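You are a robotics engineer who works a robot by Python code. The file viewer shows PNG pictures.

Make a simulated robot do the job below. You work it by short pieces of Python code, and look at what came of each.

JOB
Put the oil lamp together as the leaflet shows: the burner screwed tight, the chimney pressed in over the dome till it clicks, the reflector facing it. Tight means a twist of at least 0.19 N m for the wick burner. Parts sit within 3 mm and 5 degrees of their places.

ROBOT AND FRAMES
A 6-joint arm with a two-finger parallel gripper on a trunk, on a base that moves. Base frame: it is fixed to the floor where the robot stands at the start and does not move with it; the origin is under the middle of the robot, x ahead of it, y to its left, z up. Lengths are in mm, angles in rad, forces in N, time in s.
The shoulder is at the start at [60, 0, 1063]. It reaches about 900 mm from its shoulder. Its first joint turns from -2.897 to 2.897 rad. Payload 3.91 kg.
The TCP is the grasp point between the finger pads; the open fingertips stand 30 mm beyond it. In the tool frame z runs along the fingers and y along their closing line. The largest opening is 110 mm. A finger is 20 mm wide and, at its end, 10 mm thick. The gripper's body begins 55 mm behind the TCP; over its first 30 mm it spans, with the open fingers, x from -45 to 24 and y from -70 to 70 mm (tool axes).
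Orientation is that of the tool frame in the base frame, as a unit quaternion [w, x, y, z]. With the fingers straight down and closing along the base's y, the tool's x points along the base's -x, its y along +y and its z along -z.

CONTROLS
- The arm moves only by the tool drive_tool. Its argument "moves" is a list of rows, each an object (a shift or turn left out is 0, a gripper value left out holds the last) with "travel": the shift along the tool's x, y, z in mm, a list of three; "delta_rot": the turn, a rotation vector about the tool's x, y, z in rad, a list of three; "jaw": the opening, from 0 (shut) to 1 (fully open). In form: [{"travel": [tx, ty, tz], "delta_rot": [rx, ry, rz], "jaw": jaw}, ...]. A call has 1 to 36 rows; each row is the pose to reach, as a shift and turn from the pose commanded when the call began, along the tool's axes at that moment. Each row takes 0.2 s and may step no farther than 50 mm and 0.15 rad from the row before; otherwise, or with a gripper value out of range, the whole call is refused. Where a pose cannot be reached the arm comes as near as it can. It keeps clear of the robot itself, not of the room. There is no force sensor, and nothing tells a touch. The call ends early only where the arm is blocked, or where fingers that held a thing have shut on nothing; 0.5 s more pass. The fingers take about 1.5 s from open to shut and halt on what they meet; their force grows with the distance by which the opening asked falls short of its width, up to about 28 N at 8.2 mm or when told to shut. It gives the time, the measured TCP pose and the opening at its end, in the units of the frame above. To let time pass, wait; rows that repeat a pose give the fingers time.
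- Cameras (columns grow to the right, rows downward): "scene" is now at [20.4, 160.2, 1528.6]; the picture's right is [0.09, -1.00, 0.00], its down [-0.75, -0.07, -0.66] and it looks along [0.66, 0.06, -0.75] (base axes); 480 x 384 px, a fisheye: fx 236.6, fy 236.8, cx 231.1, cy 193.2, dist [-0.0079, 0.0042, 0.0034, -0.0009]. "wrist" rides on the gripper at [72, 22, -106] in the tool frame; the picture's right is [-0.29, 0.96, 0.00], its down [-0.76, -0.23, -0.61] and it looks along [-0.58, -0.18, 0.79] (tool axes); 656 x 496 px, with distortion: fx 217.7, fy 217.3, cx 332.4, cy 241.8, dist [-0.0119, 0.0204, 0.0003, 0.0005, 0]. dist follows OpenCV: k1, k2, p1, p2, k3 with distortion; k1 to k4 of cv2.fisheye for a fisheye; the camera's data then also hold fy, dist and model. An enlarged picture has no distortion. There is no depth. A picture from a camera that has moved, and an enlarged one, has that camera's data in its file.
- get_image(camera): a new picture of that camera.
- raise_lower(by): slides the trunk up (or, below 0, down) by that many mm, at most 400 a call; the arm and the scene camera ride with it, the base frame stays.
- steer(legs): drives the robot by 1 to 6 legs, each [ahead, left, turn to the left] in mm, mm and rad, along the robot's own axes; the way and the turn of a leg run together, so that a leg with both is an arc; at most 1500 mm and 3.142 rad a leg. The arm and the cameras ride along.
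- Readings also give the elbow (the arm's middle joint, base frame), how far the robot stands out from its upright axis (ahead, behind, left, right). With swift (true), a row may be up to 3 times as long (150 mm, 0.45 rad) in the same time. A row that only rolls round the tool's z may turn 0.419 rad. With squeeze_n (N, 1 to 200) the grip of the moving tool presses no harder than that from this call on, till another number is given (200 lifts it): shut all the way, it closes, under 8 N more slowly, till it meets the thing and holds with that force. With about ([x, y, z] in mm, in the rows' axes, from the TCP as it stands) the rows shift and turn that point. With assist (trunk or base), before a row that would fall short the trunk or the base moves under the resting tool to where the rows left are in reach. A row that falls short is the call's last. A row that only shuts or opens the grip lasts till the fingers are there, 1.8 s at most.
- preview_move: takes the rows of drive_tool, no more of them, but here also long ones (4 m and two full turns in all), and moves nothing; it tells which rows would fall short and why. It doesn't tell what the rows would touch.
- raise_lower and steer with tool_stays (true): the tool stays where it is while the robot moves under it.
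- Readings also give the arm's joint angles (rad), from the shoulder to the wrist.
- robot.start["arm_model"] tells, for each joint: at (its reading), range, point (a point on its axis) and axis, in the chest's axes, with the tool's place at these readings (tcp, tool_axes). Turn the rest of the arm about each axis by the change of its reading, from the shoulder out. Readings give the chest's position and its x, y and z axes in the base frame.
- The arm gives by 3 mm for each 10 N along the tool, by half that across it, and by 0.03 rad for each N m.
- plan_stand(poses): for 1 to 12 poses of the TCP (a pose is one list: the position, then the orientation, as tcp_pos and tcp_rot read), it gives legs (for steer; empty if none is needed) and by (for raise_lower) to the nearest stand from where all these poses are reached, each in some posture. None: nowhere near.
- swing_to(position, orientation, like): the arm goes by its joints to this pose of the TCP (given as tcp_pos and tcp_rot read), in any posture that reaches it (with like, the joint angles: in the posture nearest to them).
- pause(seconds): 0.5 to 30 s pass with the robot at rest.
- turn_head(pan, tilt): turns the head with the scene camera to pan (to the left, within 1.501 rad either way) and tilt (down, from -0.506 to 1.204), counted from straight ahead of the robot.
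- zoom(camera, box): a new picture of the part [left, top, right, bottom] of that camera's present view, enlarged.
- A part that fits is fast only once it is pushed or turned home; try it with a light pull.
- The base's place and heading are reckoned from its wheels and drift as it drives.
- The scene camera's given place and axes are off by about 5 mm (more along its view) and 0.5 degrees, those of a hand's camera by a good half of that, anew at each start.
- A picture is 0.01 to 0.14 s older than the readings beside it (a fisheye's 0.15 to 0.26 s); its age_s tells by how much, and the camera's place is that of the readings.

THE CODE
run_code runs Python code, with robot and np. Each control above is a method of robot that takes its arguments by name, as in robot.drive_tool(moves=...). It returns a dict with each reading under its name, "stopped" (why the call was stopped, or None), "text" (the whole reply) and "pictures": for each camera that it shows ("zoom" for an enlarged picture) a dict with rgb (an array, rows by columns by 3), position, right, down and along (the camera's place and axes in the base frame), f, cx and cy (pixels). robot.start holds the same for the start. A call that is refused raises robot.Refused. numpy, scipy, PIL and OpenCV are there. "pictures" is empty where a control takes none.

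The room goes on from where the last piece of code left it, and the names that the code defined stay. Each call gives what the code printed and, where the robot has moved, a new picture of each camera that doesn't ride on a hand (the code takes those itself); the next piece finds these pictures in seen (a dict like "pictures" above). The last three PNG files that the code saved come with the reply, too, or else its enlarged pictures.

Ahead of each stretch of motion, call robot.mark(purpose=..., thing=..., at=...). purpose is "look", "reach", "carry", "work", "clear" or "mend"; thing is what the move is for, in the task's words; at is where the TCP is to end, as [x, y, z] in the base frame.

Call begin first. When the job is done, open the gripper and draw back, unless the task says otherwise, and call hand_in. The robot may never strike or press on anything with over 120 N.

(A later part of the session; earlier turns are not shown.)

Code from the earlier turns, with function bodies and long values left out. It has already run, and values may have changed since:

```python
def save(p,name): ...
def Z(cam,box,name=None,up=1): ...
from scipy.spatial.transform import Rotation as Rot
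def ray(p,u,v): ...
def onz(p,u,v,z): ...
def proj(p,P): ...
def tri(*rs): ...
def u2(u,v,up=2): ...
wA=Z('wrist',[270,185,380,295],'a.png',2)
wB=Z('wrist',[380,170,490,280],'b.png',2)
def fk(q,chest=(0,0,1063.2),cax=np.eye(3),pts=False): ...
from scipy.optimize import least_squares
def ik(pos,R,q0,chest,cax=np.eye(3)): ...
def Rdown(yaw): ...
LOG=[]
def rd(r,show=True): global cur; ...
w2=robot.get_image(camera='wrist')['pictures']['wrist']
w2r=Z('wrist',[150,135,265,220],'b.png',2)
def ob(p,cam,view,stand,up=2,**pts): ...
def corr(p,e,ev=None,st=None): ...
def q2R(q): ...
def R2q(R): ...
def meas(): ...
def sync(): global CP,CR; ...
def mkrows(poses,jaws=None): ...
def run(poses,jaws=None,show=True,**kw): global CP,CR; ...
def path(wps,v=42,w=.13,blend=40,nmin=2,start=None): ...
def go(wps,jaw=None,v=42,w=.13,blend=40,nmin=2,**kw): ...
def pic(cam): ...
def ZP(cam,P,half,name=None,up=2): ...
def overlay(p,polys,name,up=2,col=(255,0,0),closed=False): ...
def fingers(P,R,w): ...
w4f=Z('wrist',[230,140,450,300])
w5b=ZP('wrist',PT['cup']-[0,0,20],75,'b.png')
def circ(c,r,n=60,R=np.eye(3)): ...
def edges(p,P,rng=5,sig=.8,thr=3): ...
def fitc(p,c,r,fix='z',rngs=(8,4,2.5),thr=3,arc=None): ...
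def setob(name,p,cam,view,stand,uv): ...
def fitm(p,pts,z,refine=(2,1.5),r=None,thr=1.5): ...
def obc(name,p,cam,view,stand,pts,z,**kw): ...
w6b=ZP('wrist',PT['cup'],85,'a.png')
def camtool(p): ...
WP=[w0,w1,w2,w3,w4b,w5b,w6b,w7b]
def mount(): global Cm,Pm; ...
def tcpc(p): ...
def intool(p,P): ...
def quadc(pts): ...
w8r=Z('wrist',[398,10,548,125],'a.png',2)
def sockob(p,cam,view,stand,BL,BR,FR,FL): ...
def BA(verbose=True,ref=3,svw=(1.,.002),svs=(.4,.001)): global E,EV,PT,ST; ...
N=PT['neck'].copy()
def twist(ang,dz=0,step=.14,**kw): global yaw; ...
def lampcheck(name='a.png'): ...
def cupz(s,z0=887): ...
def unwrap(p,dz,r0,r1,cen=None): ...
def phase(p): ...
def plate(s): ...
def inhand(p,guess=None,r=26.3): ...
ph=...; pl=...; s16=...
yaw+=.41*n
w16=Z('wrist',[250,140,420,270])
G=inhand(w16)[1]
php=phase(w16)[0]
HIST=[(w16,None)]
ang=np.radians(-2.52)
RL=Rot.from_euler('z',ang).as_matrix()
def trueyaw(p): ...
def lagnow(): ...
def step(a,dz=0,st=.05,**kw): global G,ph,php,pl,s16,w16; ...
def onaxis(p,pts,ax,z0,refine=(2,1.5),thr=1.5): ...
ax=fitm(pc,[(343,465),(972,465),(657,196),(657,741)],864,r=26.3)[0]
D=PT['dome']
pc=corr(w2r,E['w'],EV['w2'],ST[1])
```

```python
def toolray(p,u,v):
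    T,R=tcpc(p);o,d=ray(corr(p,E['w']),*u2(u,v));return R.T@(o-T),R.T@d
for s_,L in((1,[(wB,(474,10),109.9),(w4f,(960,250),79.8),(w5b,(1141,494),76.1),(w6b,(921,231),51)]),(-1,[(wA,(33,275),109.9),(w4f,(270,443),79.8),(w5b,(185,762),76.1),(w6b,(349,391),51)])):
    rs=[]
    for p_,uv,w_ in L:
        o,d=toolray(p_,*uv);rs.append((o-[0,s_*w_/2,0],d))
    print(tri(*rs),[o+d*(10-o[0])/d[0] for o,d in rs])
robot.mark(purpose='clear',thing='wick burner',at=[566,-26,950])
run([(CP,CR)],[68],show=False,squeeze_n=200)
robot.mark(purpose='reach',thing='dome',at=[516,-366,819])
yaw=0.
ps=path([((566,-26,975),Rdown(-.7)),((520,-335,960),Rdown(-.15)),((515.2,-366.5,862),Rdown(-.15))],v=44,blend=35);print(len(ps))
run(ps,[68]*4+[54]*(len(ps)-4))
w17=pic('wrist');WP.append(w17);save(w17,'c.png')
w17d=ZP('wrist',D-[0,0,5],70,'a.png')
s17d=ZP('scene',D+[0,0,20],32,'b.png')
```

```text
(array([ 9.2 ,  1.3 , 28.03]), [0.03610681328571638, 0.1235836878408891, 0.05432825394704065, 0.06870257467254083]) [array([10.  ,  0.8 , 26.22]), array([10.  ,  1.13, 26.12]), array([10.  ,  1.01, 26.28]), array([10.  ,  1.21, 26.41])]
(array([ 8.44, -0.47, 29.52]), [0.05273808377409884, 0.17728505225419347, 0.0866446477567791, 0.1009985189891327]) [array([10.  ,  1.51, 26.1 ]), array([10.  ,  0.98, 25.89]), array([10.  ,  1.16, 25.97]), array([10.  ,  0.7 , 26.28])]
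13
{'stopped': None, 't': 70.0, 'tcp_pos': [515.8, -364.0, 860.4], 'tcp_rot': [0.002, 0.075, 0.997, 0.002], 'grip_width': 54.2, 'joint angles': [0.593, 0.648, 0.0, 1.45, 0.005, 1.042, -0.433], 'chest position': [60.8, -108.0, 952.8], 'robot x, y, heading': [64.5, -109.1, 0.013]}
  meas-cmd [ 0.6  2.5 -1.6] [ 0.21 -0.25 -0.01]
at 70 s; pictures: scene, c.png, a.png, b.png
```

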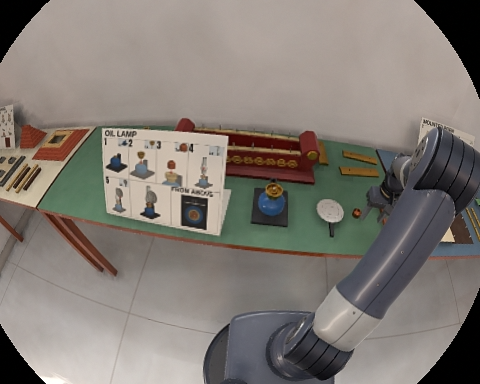

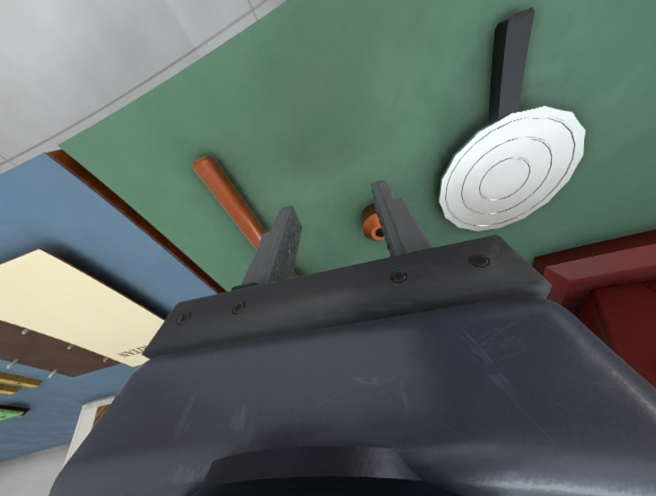

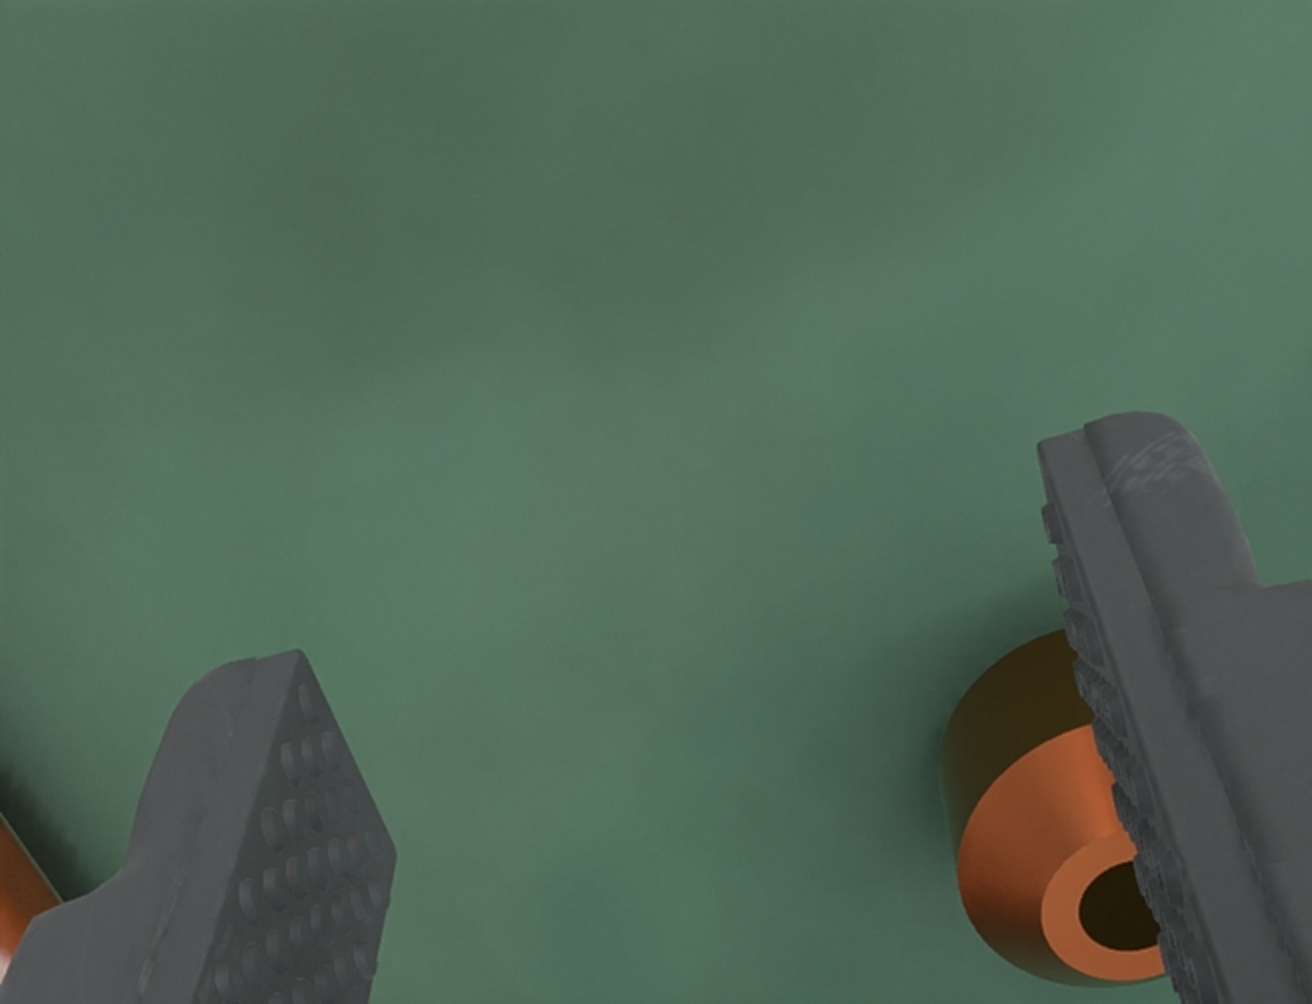

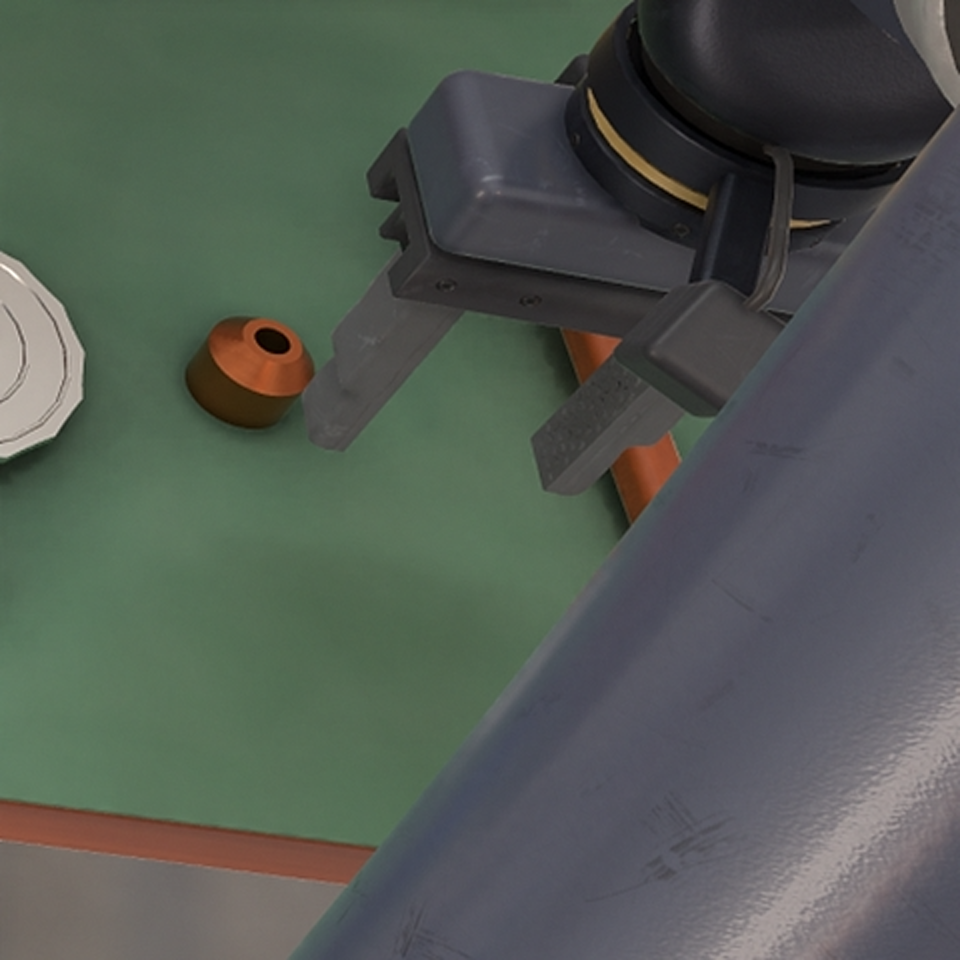

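```python
w17d=Z('wrist',[325,175,435,260],'a.png',2)
w17r=Z('wrist',[400,0,656,240],'b.png',2)
pc=corr(w17,E['w']);ps_=corr(s17d,E['s'])
print(onz(ps_,*u2(273,340),806.2))
res=fitc(corr(w17d,E['w']),onz(corr(w17,E['w']),381,233,806.2),9.05,rngs=(8,4,2),thr=1.5);print(res)
overlay(pc,[np.array([PT['v%02d'%(i%16)] for i in range(17)]),circ(D,9.05),PT['stem'][None],np.array([onz(corr(w2,E['w'],EV['w2'],ST[1]),*q,795) for q in((126,168),(170,224))])],'c.png')
```

```text
[ 569.39 -345.69  806.2 ]
(array([ 570.53, -341.55,  806.2 ]), 8.98, 0.005, 75)
at 70 s; pictures: a.png, b.png, c.png
```

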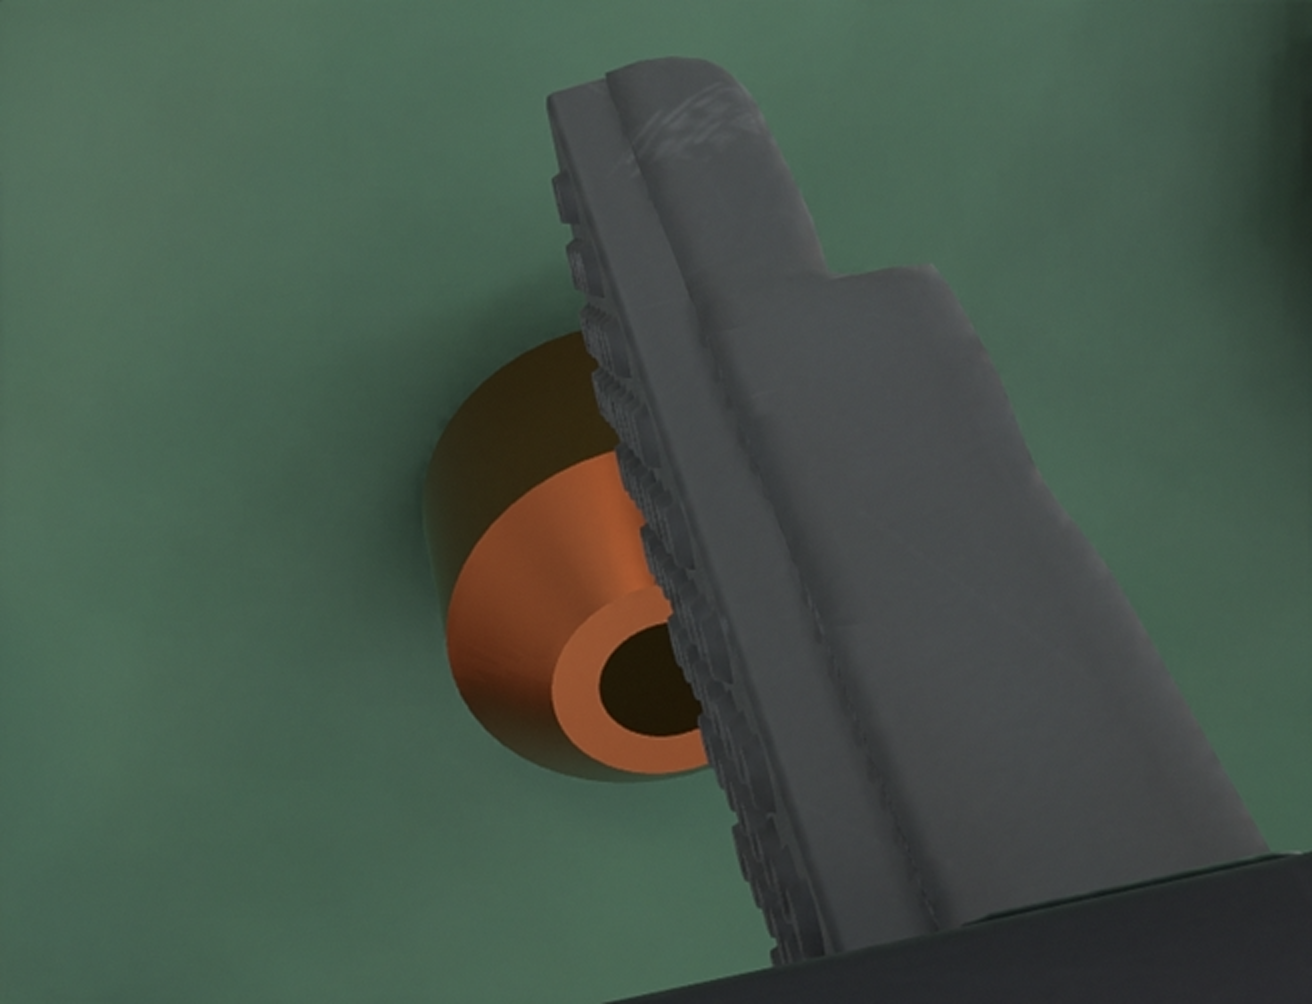

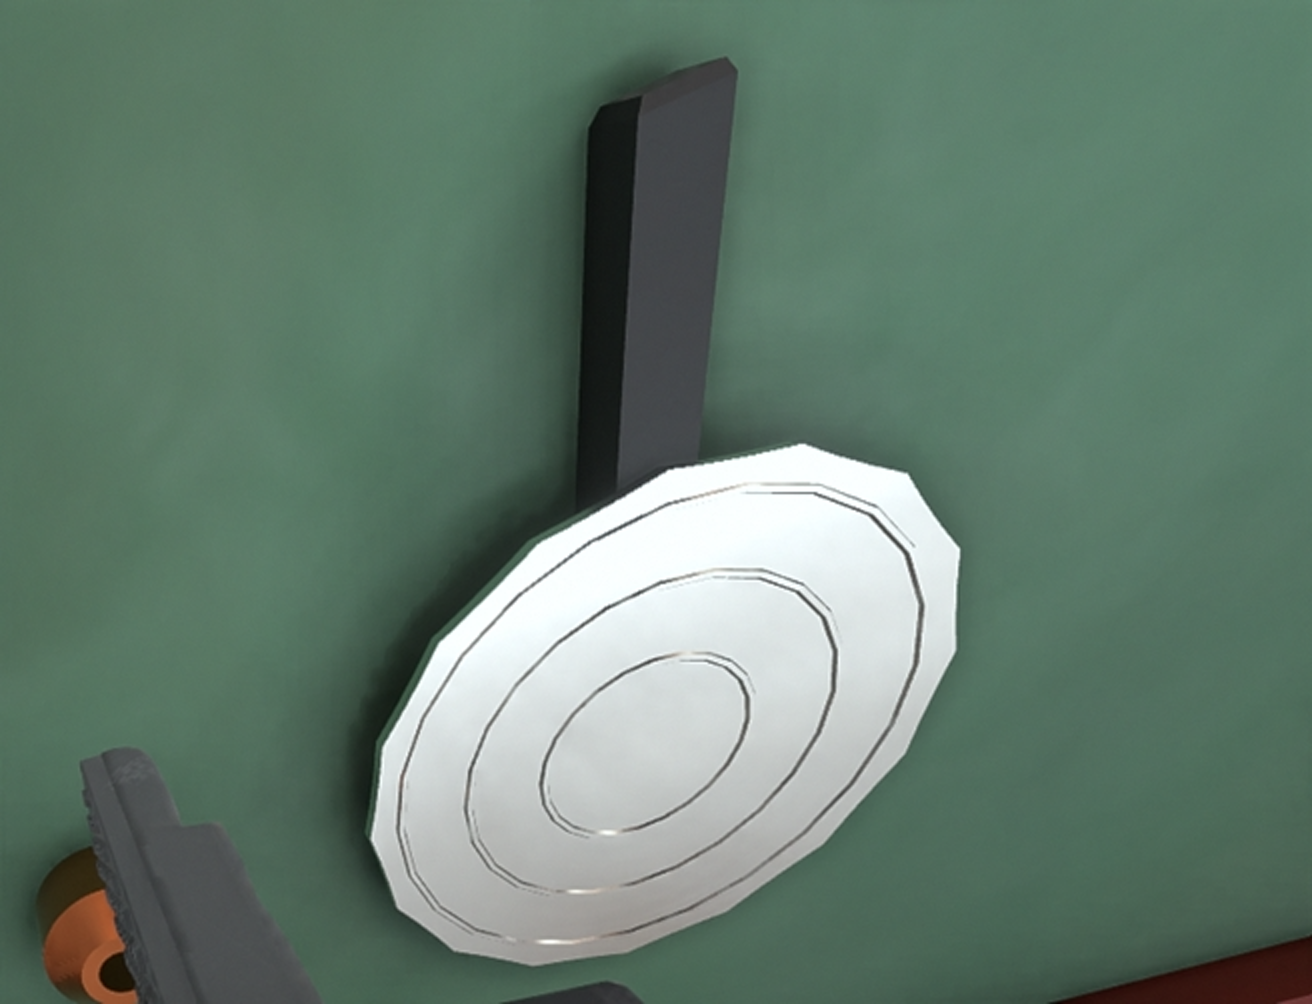

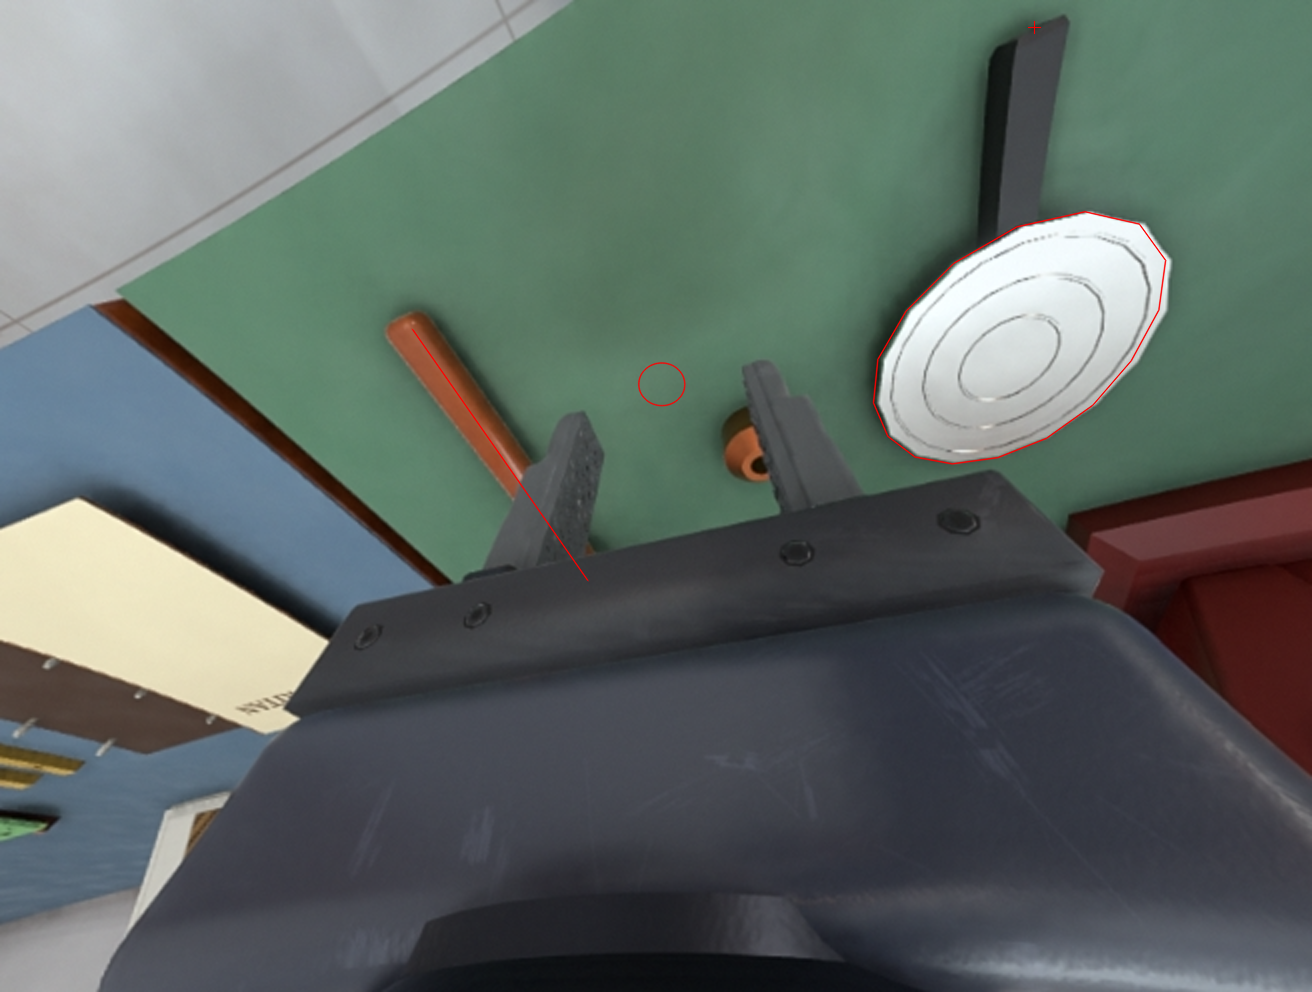

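```python
ob(w17r,'w','w17',3,v00=(667,469),v01=(803,443),v02=(909,473),v03=(961,548),v04=(956,650),v05=(907,754),v06=(823,847),v07=(725,913),v08=(626,952),v09=(532,966),v10=(454,951),v11=(397,908),v12=(371,837),v13=(382,743),v14=(440,640),v15=(538,544))
robot.mark(purpose='reach',thing='dome',at=[570.5,-341.5,820])
yaw=-.15
go([((570,-343,846),Rdown(yaw))],jaw=48,v=30)
w18d=ZP('wrist',[570.5,-341.5,803],65,'a.png');WP.append(w18d);pc=corr(w18d,E['w'])
print(tcpc(w18d)[0]);res=fitc(pc,[570.5,-341.5,806.2],9.05,rngs=(8,4,2),thr=1.5);print(res,intool(w18d,res[0]))
print(fitc(pc,res[0]-[0,0,8.2],16.25,rngs=(4,2,2),thr=1.5))
```

```text
{'stopped': None, 't': 71.8, 'tcp_pos': [571.6, -341.9, 846.3], 'tcp_rot': [0.002, 0.075, 0.997, 0.002], 'grip_width': 47.9, 'joint angles': [0.496, 0.75, 0.0, 1.319, 0.005, 1.07, -0.335], 'chest position': [60.9, -108.0, 952.8], 'robot x, y, heading': [64.5, -109.0, 0.013]}
  meas-cmd [1.6 1.1 0.3] [ 0.21 -0.25 -0.01]
[ 570.28 -341.43  845.36]
(array([ 570.6 , -342.23,  806.2 ]), 9.03, 0.001, 120) [-0.29 -0.86 39.16]
(array([ 570.62, -342.25,  798.  ]), 16.25, 0.001, 120)
at 72 s; pictures: scene, a.png
```

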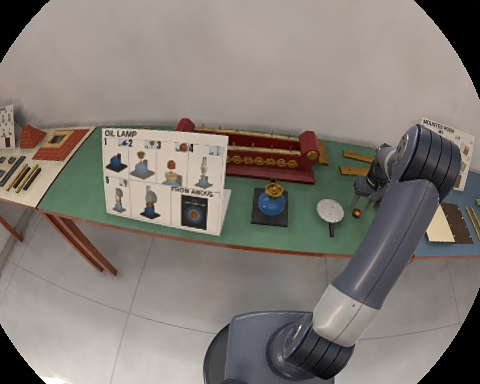

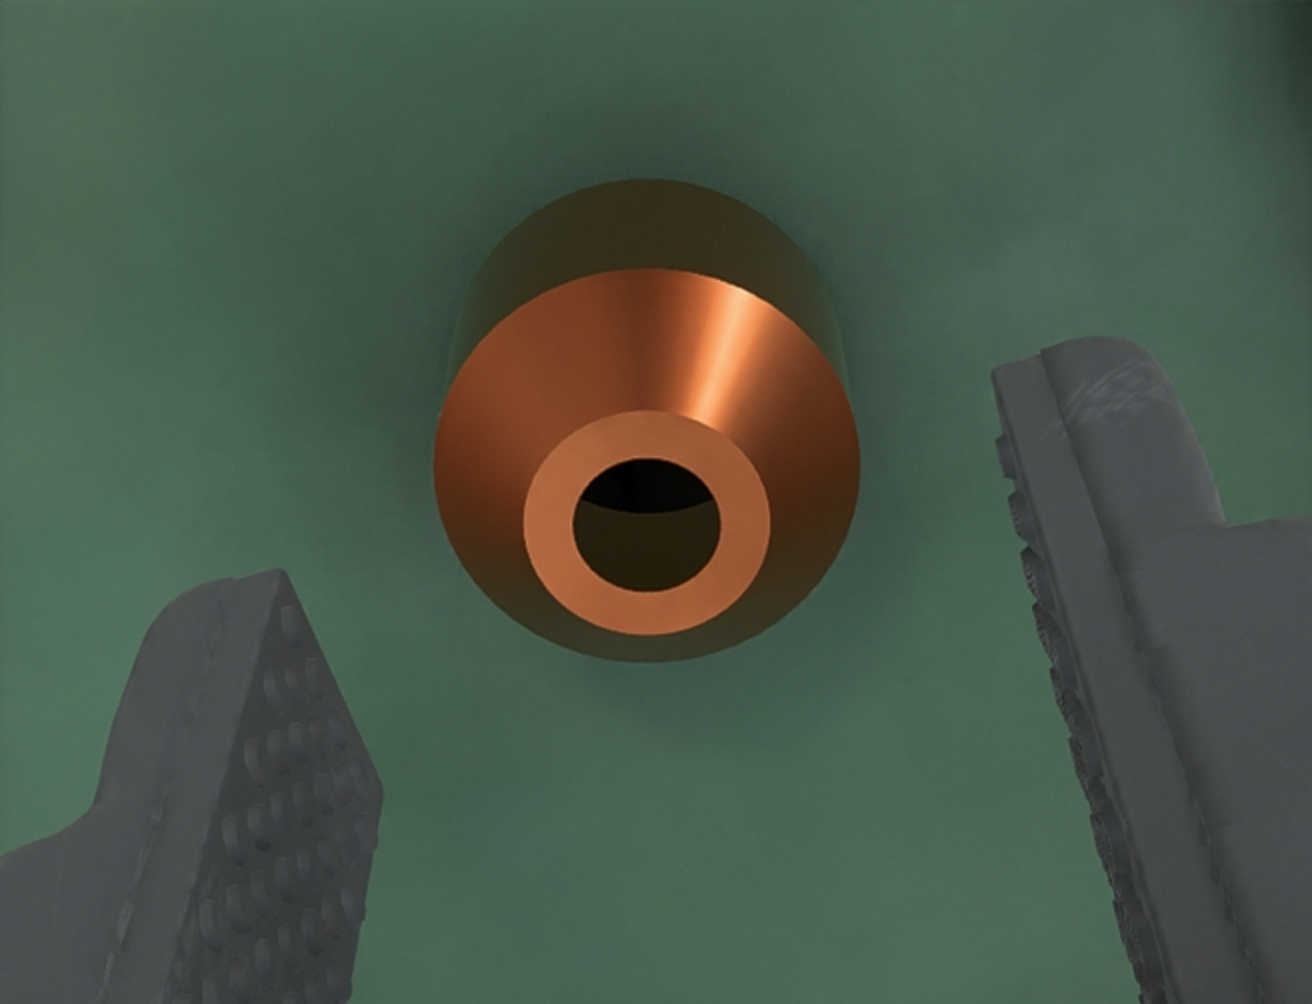

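```python
ps=path([((570.2,-344.1,821),Rdown(yaw))],v=12)
run(ps+[ps[-1]],[44]*len(ps)+[0],squeeze_n=18)
w19d=Z('wrist',[270,140,400,240],'a.png',2);T,R=tcpc(w19d);pc=corr(w19d,E['w'])
res=fitc(pc,T+R@[-.3,.4,22.4],16.25,fix='r',rngs=(8,4,2),thr=1.5);print(res,intool(w19d,res[0]))
if 28<cur['grip_width']<34:
    robot.mark(purpose='carry',thing='dome',at=[566,-25,911])
    go([((570.2,-344.1,880),Rdown(yaw)),((568,-250,975),Rdown(yaw)),((565.6,-26.3,985),Rdown(yaw)),((565.6,-26.3,946),Rdown(yaw))],v=42,blend=28)
    w20d=Z('wrist',[255,125,415,247],'b.png',2);WP.append(w20d);w20d['rd']=dict(cur);s20=lampcheck('c.png')
```

```text
{'stopped': None, 't': 73.9, 'tcp_pos': [571.3, -345.4, 821.0], 'tcp_rot': [-0.001, 0.074, 0.997, 0.001], 'grip_width': 31.6, 'joint angles': [0.499, 0.796, 0.0, 1.326, 0.003, 1.021, -0.337], 'chest position': [60.9, -108.0, 952.8], 'robot x, y, heading': [64.5, -109.0, 0.013]}
  meas-cmd [ 1.1 -1.3  0. ] [0.12 0.11 0.1 ]
(array([ 570.97, -343.13,  798.97]), 16.25, 0.025, 113) [ 0.4   0.46 21.87]
{'stopped': None, 't': 77.0, 'tcp_pos': [565.9, -24.1, 944.4], 'tcp_rot': [0.001, 0.074, 0.997, 0.0], 'grip_width': 31.6, 'joint angles': [-0.169, 0.487, 0.0, 1.417, 0.0, 1.236, 0.333], 'chest position': [60.9, -107.4, 951.5], 'robot x, y, heading': [64.5, -109.1, 0.013]}
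  meas-cmd [ 0.3  2.2 -1.6] [-0.01 -0.11  0.1 ]
at 77 s; pictures: scene, a.png, b.png, c.png
```

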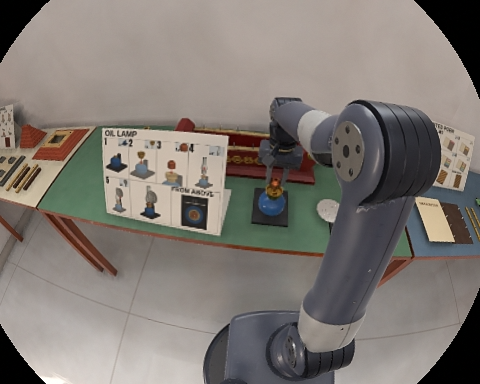

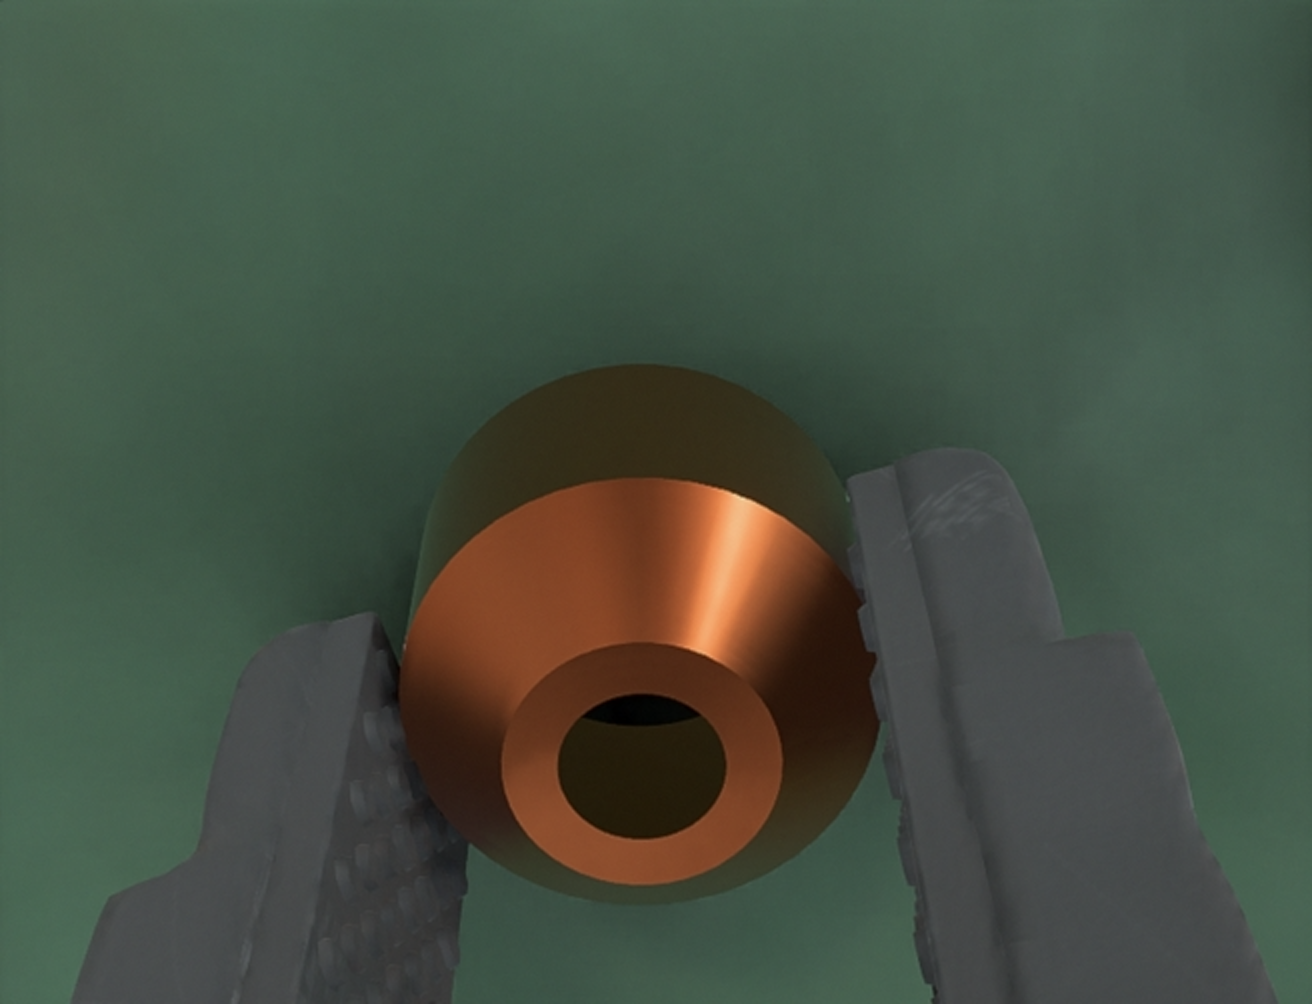

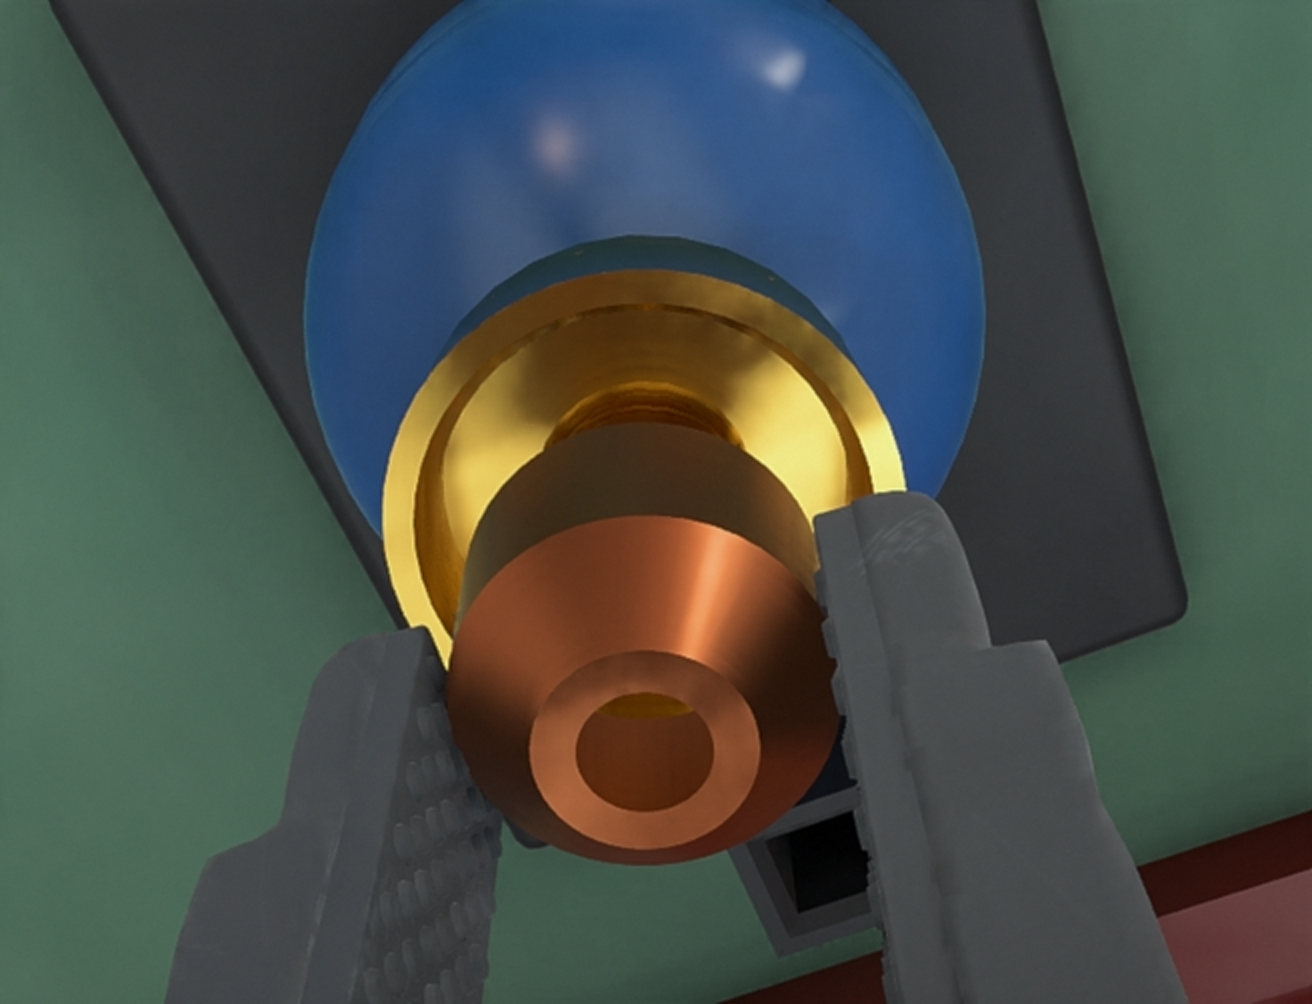

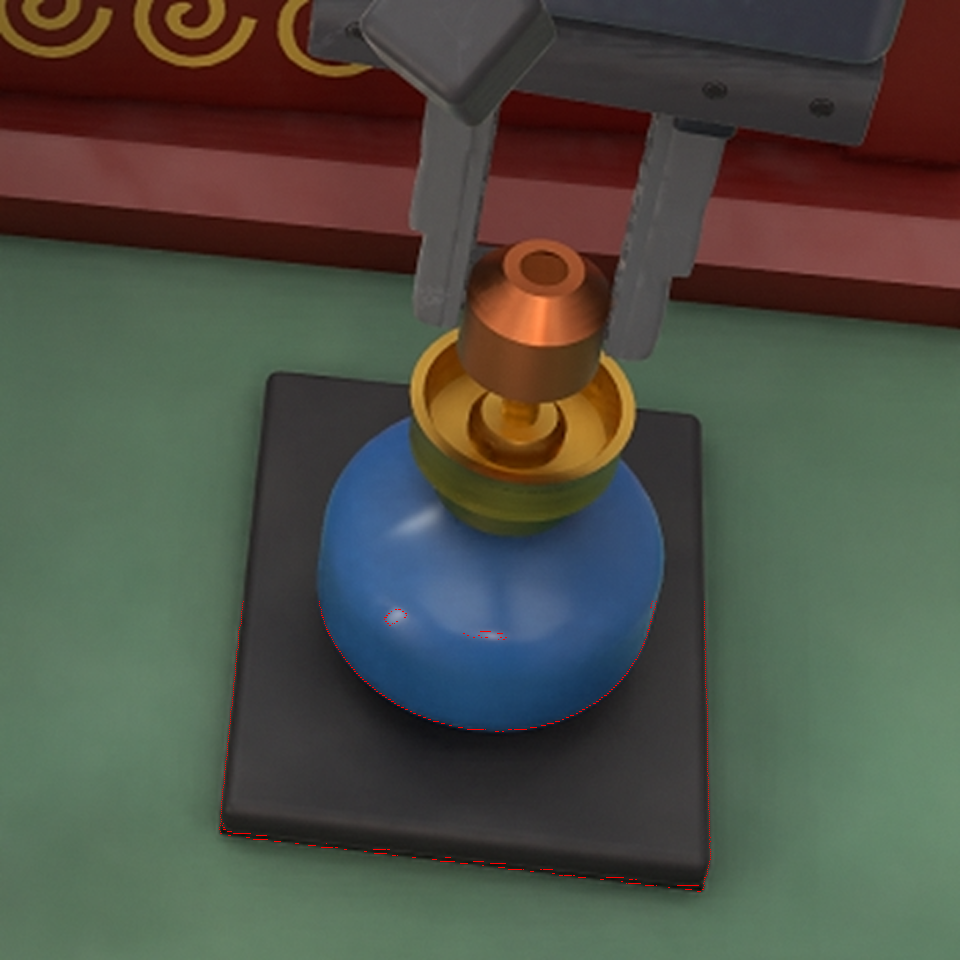

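```python
T,R=tcpc(w20d);pc=corr(w20d,E['w']);print(T)
dm=fitc(pc,T+R@[.4,.46,21.9],16.25,fix='r',rngs=(4,2,1.5),thr=1.5);print(dm,intool(w20d,dm[0]))
cu=fitm(pc,[(382,520),(905,485),(645,270),(450,352),(830,345),(400,610)],882,r=26.3);print(cu,intool(w20d,cu[0]))
print(cu[0]-dm[0],CP)
```

```text
[564.37 -23.47 943.63]
(array([564.04, -22.9 , 921.89]), 16.25, 0.019, 106) [ 0.44  0.5  21.74]
(array([567.14, -24.3 , 882.72]), 26.3, 0.018, 73) [-2.79 -0.45 60.92]
[  3.1   -1.4  -39.17] [565.6 -26.3 946. ]
at 77 s; pictures: none, as the robot has not moved
```

```python
go([(CP+[2.4,-1.4,-23],Rdown(yaw))],v=12)
def domeoff(name='a.png'):
    w=Z('wrist',[255,125,415,247],name,2);T,R=tcpc(w);pc=corr(w,E['w'])
    dm=fitc(pc,T+R@[.4,.46,21.8],16.25,fix='r',rngs=(4,2,1.5),thr=1.5)
    best=None
    for dx in(-2,-1,0,1,2):
      for dy in(-1,1):
        try: cu=fitc(pc,np.r_[dm[0][:2]+[dx,dy],882.5],26.3,fix='r',rngs=(4,2,1.5),thr=1.5,arc=(60,260))
        except Exception: continue
        if best is None or cu[3]/(cu[2]+.03)>best[3]/(best[2]+.03): best=cu
    print(T,dm,intool(w,dm[0]),best,'\noffset',best[0]-dm[0]);overlay(pc,[circ(dm[0],16.25),circ(best[0],26.3)],name);return w
w21=domeoff();s21=lampcheck('b.png')
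```

```text
{'stopped': None, 't': 78.0, 'tcp_pos': [568.5, -26.8, 922.0], 'tcp_rot': [0.0, 0.074, 0.997, -0.001], 'grip_width': 31.6, 'joint angles': [-0.166, 0.52, 0.0, 1.436, 0.0, 1.183, 0.328], 'chest position': [61.0, -107.3, 951.5], 'robot x, y, heading': [64.5, -109.0, 0.013]}
  meas-cmd [ 0.5  0.9 -1. ] [-0.11  0.01  0.1 ]
[568.94 -25.1  921.89] (array([568.55, -24.54, 900.22]), 16.25, 0.023, 106) [ 0.47  0.49 21.67] (array([567.96, -24.49, 882.65]), 26.3, 0.022, 84) 
offset [ -0.58   0.05 -17.57]
at 78 s; pictures: scene, a.png, b.png
```

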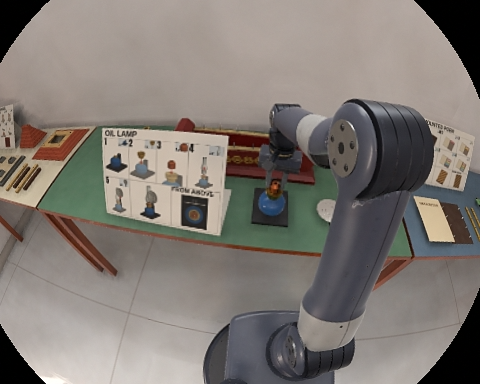

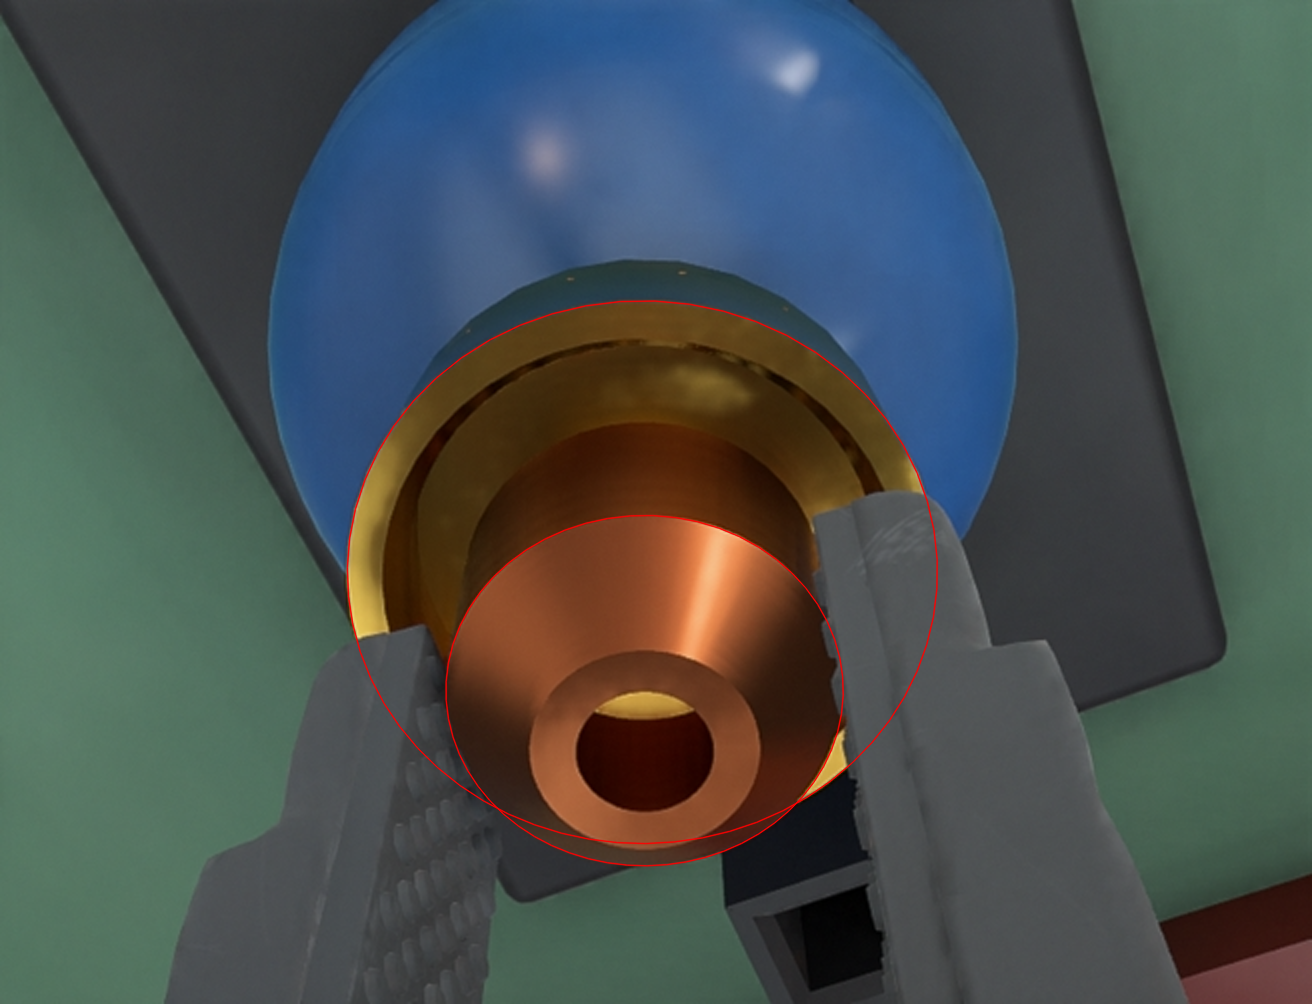

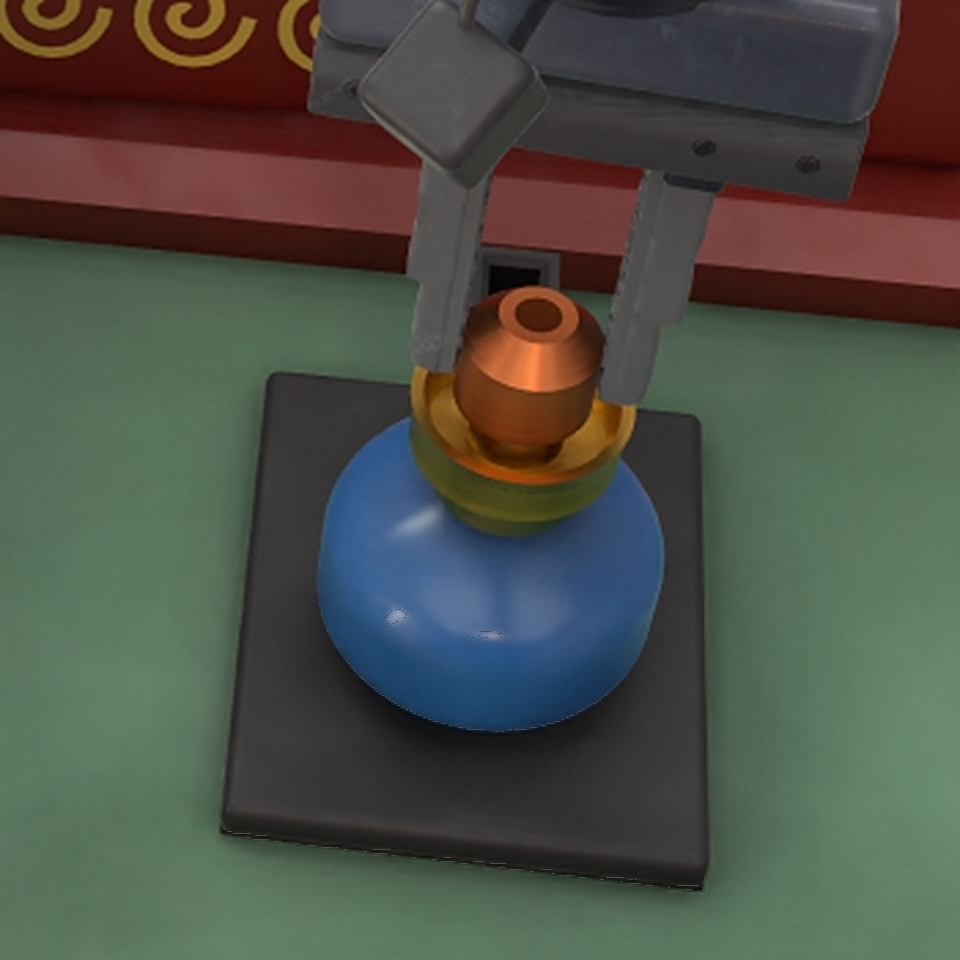

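```python
go([(CP+[-.6,0,-14],Rdown(yaw))],v=6)
w22=domeoff();s22=lampcheck('b.png')
```

```text
{'stopped': None, 't': 79.0, 'tcp_pos': [567.3, -26.8, 913.1], 'tcp_rot': [0.002, 0.074, 0.997, 0.0], 'grip_width': 31.6, 'joint angles': [-0.164, 0.531, 0.0, 1.456, 0.0, 1.152, 0.326], 'chest position': [60.4, -107.3, 951.8], 'robot x, y, heading': [64.5, -109.0, 0.013]}
  meas-cmd [-0.1  0.9  4.1] [-0.02 -0.23  0.1 ]
[565.82 -25.04 912.72] (array([565.39, -24.42, 891.32]), 16.25, 0.02, 110) [ 0.61  0.54 21.39] (array([565.5 , -23.24, 885.81]), 26.3, 0.049, 53) 
offset [ 0.12  1.18 -5.51]
at 79 s; pictures: scene, a.png, b.png
```

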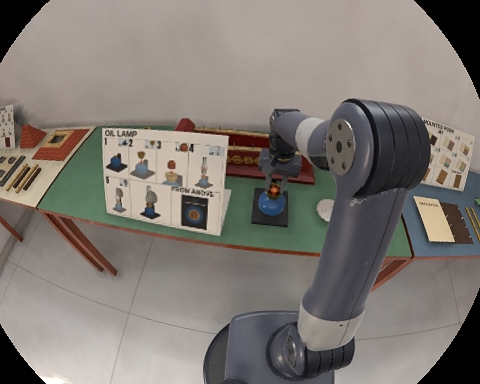

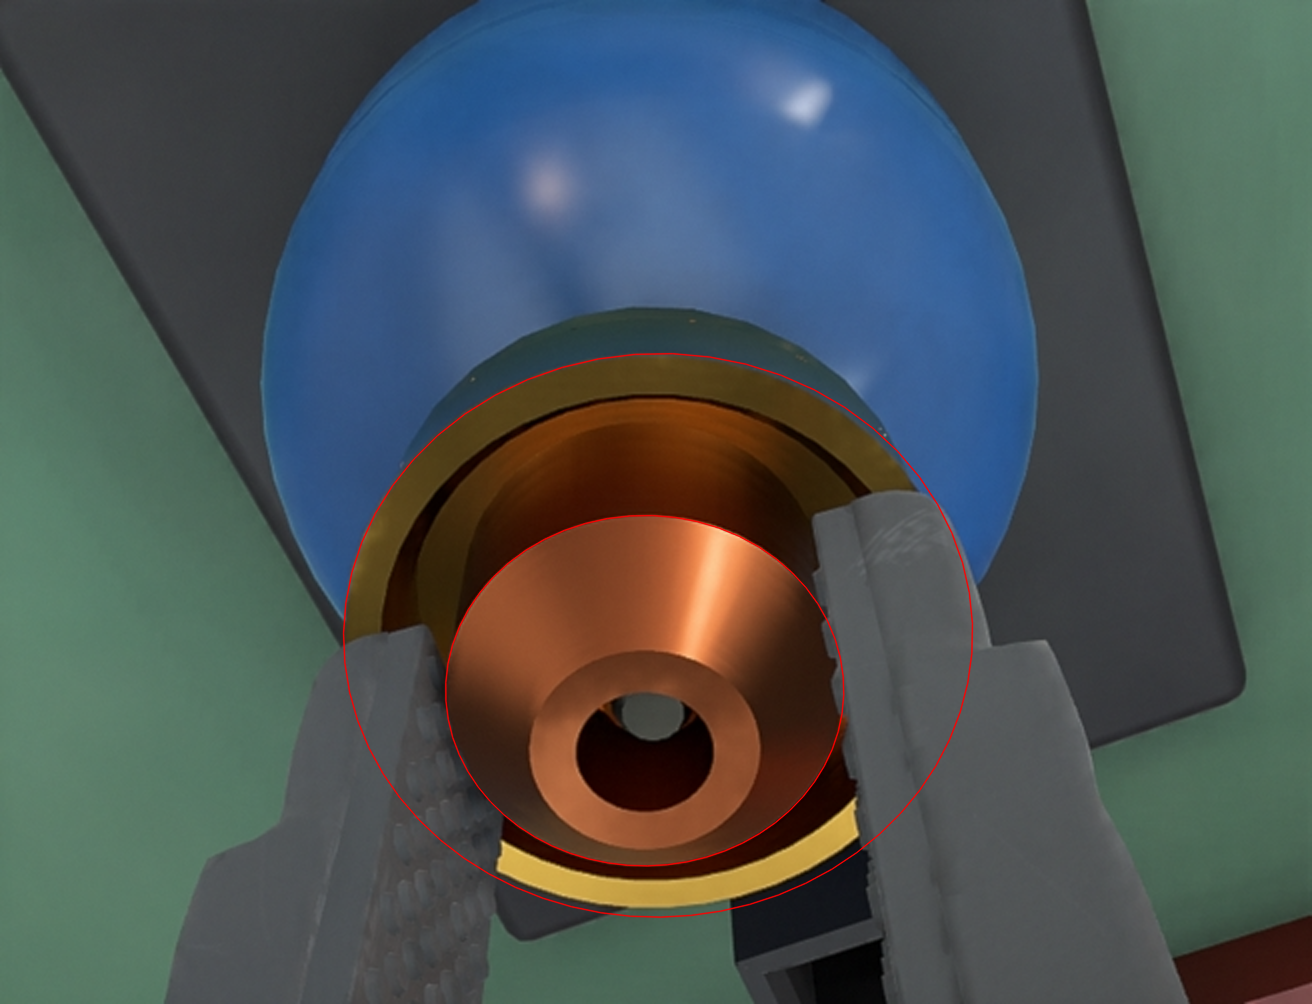

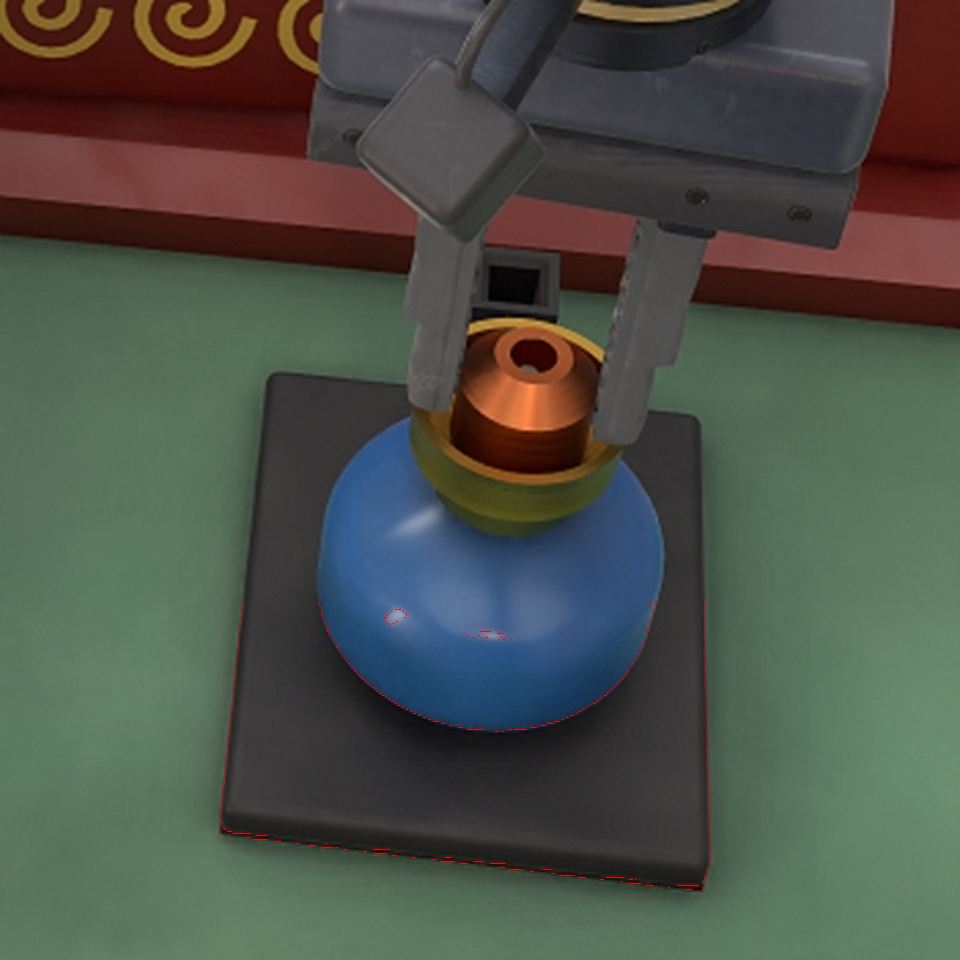

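```python
robot.mark(purpose='clear',thing='dome',at=[566,-26,913])
P=CP+[0,0,4];run([(P,CR),(P,CR)],[None,46])
w23=Z('wrist',[255,135,415,257],'a.png',2);pc=corr(w23,E['w']);s23=lampcheck('b.png')
def bestc(pc,c,r,dxy=(-1.5,0,1.5),dzs=(-2,0,2),**kw):
    best=None
    for dx in dxy:
      for dy in dxy:
        for dz in dzs:
          try: cu=fitc(pc,np.array(c)+[dx,dy,dz],r,fix='r',rngs=(4,2,1.5),thr=kw.get('thr',1.5),arc=kw.get('arc'))
          except Exception: continue
          if best is None or cu[3]/(cu[2]+.03)>best[3]/(best[2]+.03): best=cu
    return best
cu=bestc(pc,[566.5,-24.5,882.4],26.3,dzs=(0,));dm=bestc(pc,cu[0]+[0,0,7.5],16.25,dxy=(0,));dt=bestc(pc,cu[0]+[0,0,15.5],9.03,dxy=(0,))
print(cu,dm,dt,dm[0]-cu[0],dt[0]-cu[0])
```

```text
{'stopped': None, 't': 79.7, 'tcp_pos': [567.1, -26.9, 913.2], 'tcp_rot': [0.002, 0.074, 0.997, 0.0], 'grip_width': 45.7, 'joint angles': [-0.164, 0.527, 0.0, 1.457, 0.0, 1.152, 0.328], 'chest position': [60.8, -107.2, 951.5], 'robot x, y, heading': [64.5, -109.0, 0.013]}
  meas-cmd [-0.3  0.8  0.2] [-0.02 -0.23  0.1 ]
(array([566.5 , -24.14, 882.66]), 26.3, 0.02, 94) (array([565.65, -24.51, 889.96]), 16.25, 0.019, 118) (array([565.74, -24.55, 897.87]), 9.03, 0.016, 117) [-0.85 -0.37  7.3 ] [-0.76 -0.41 15.21]
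at 80 s; pictures: scene, a.png, b.png
```

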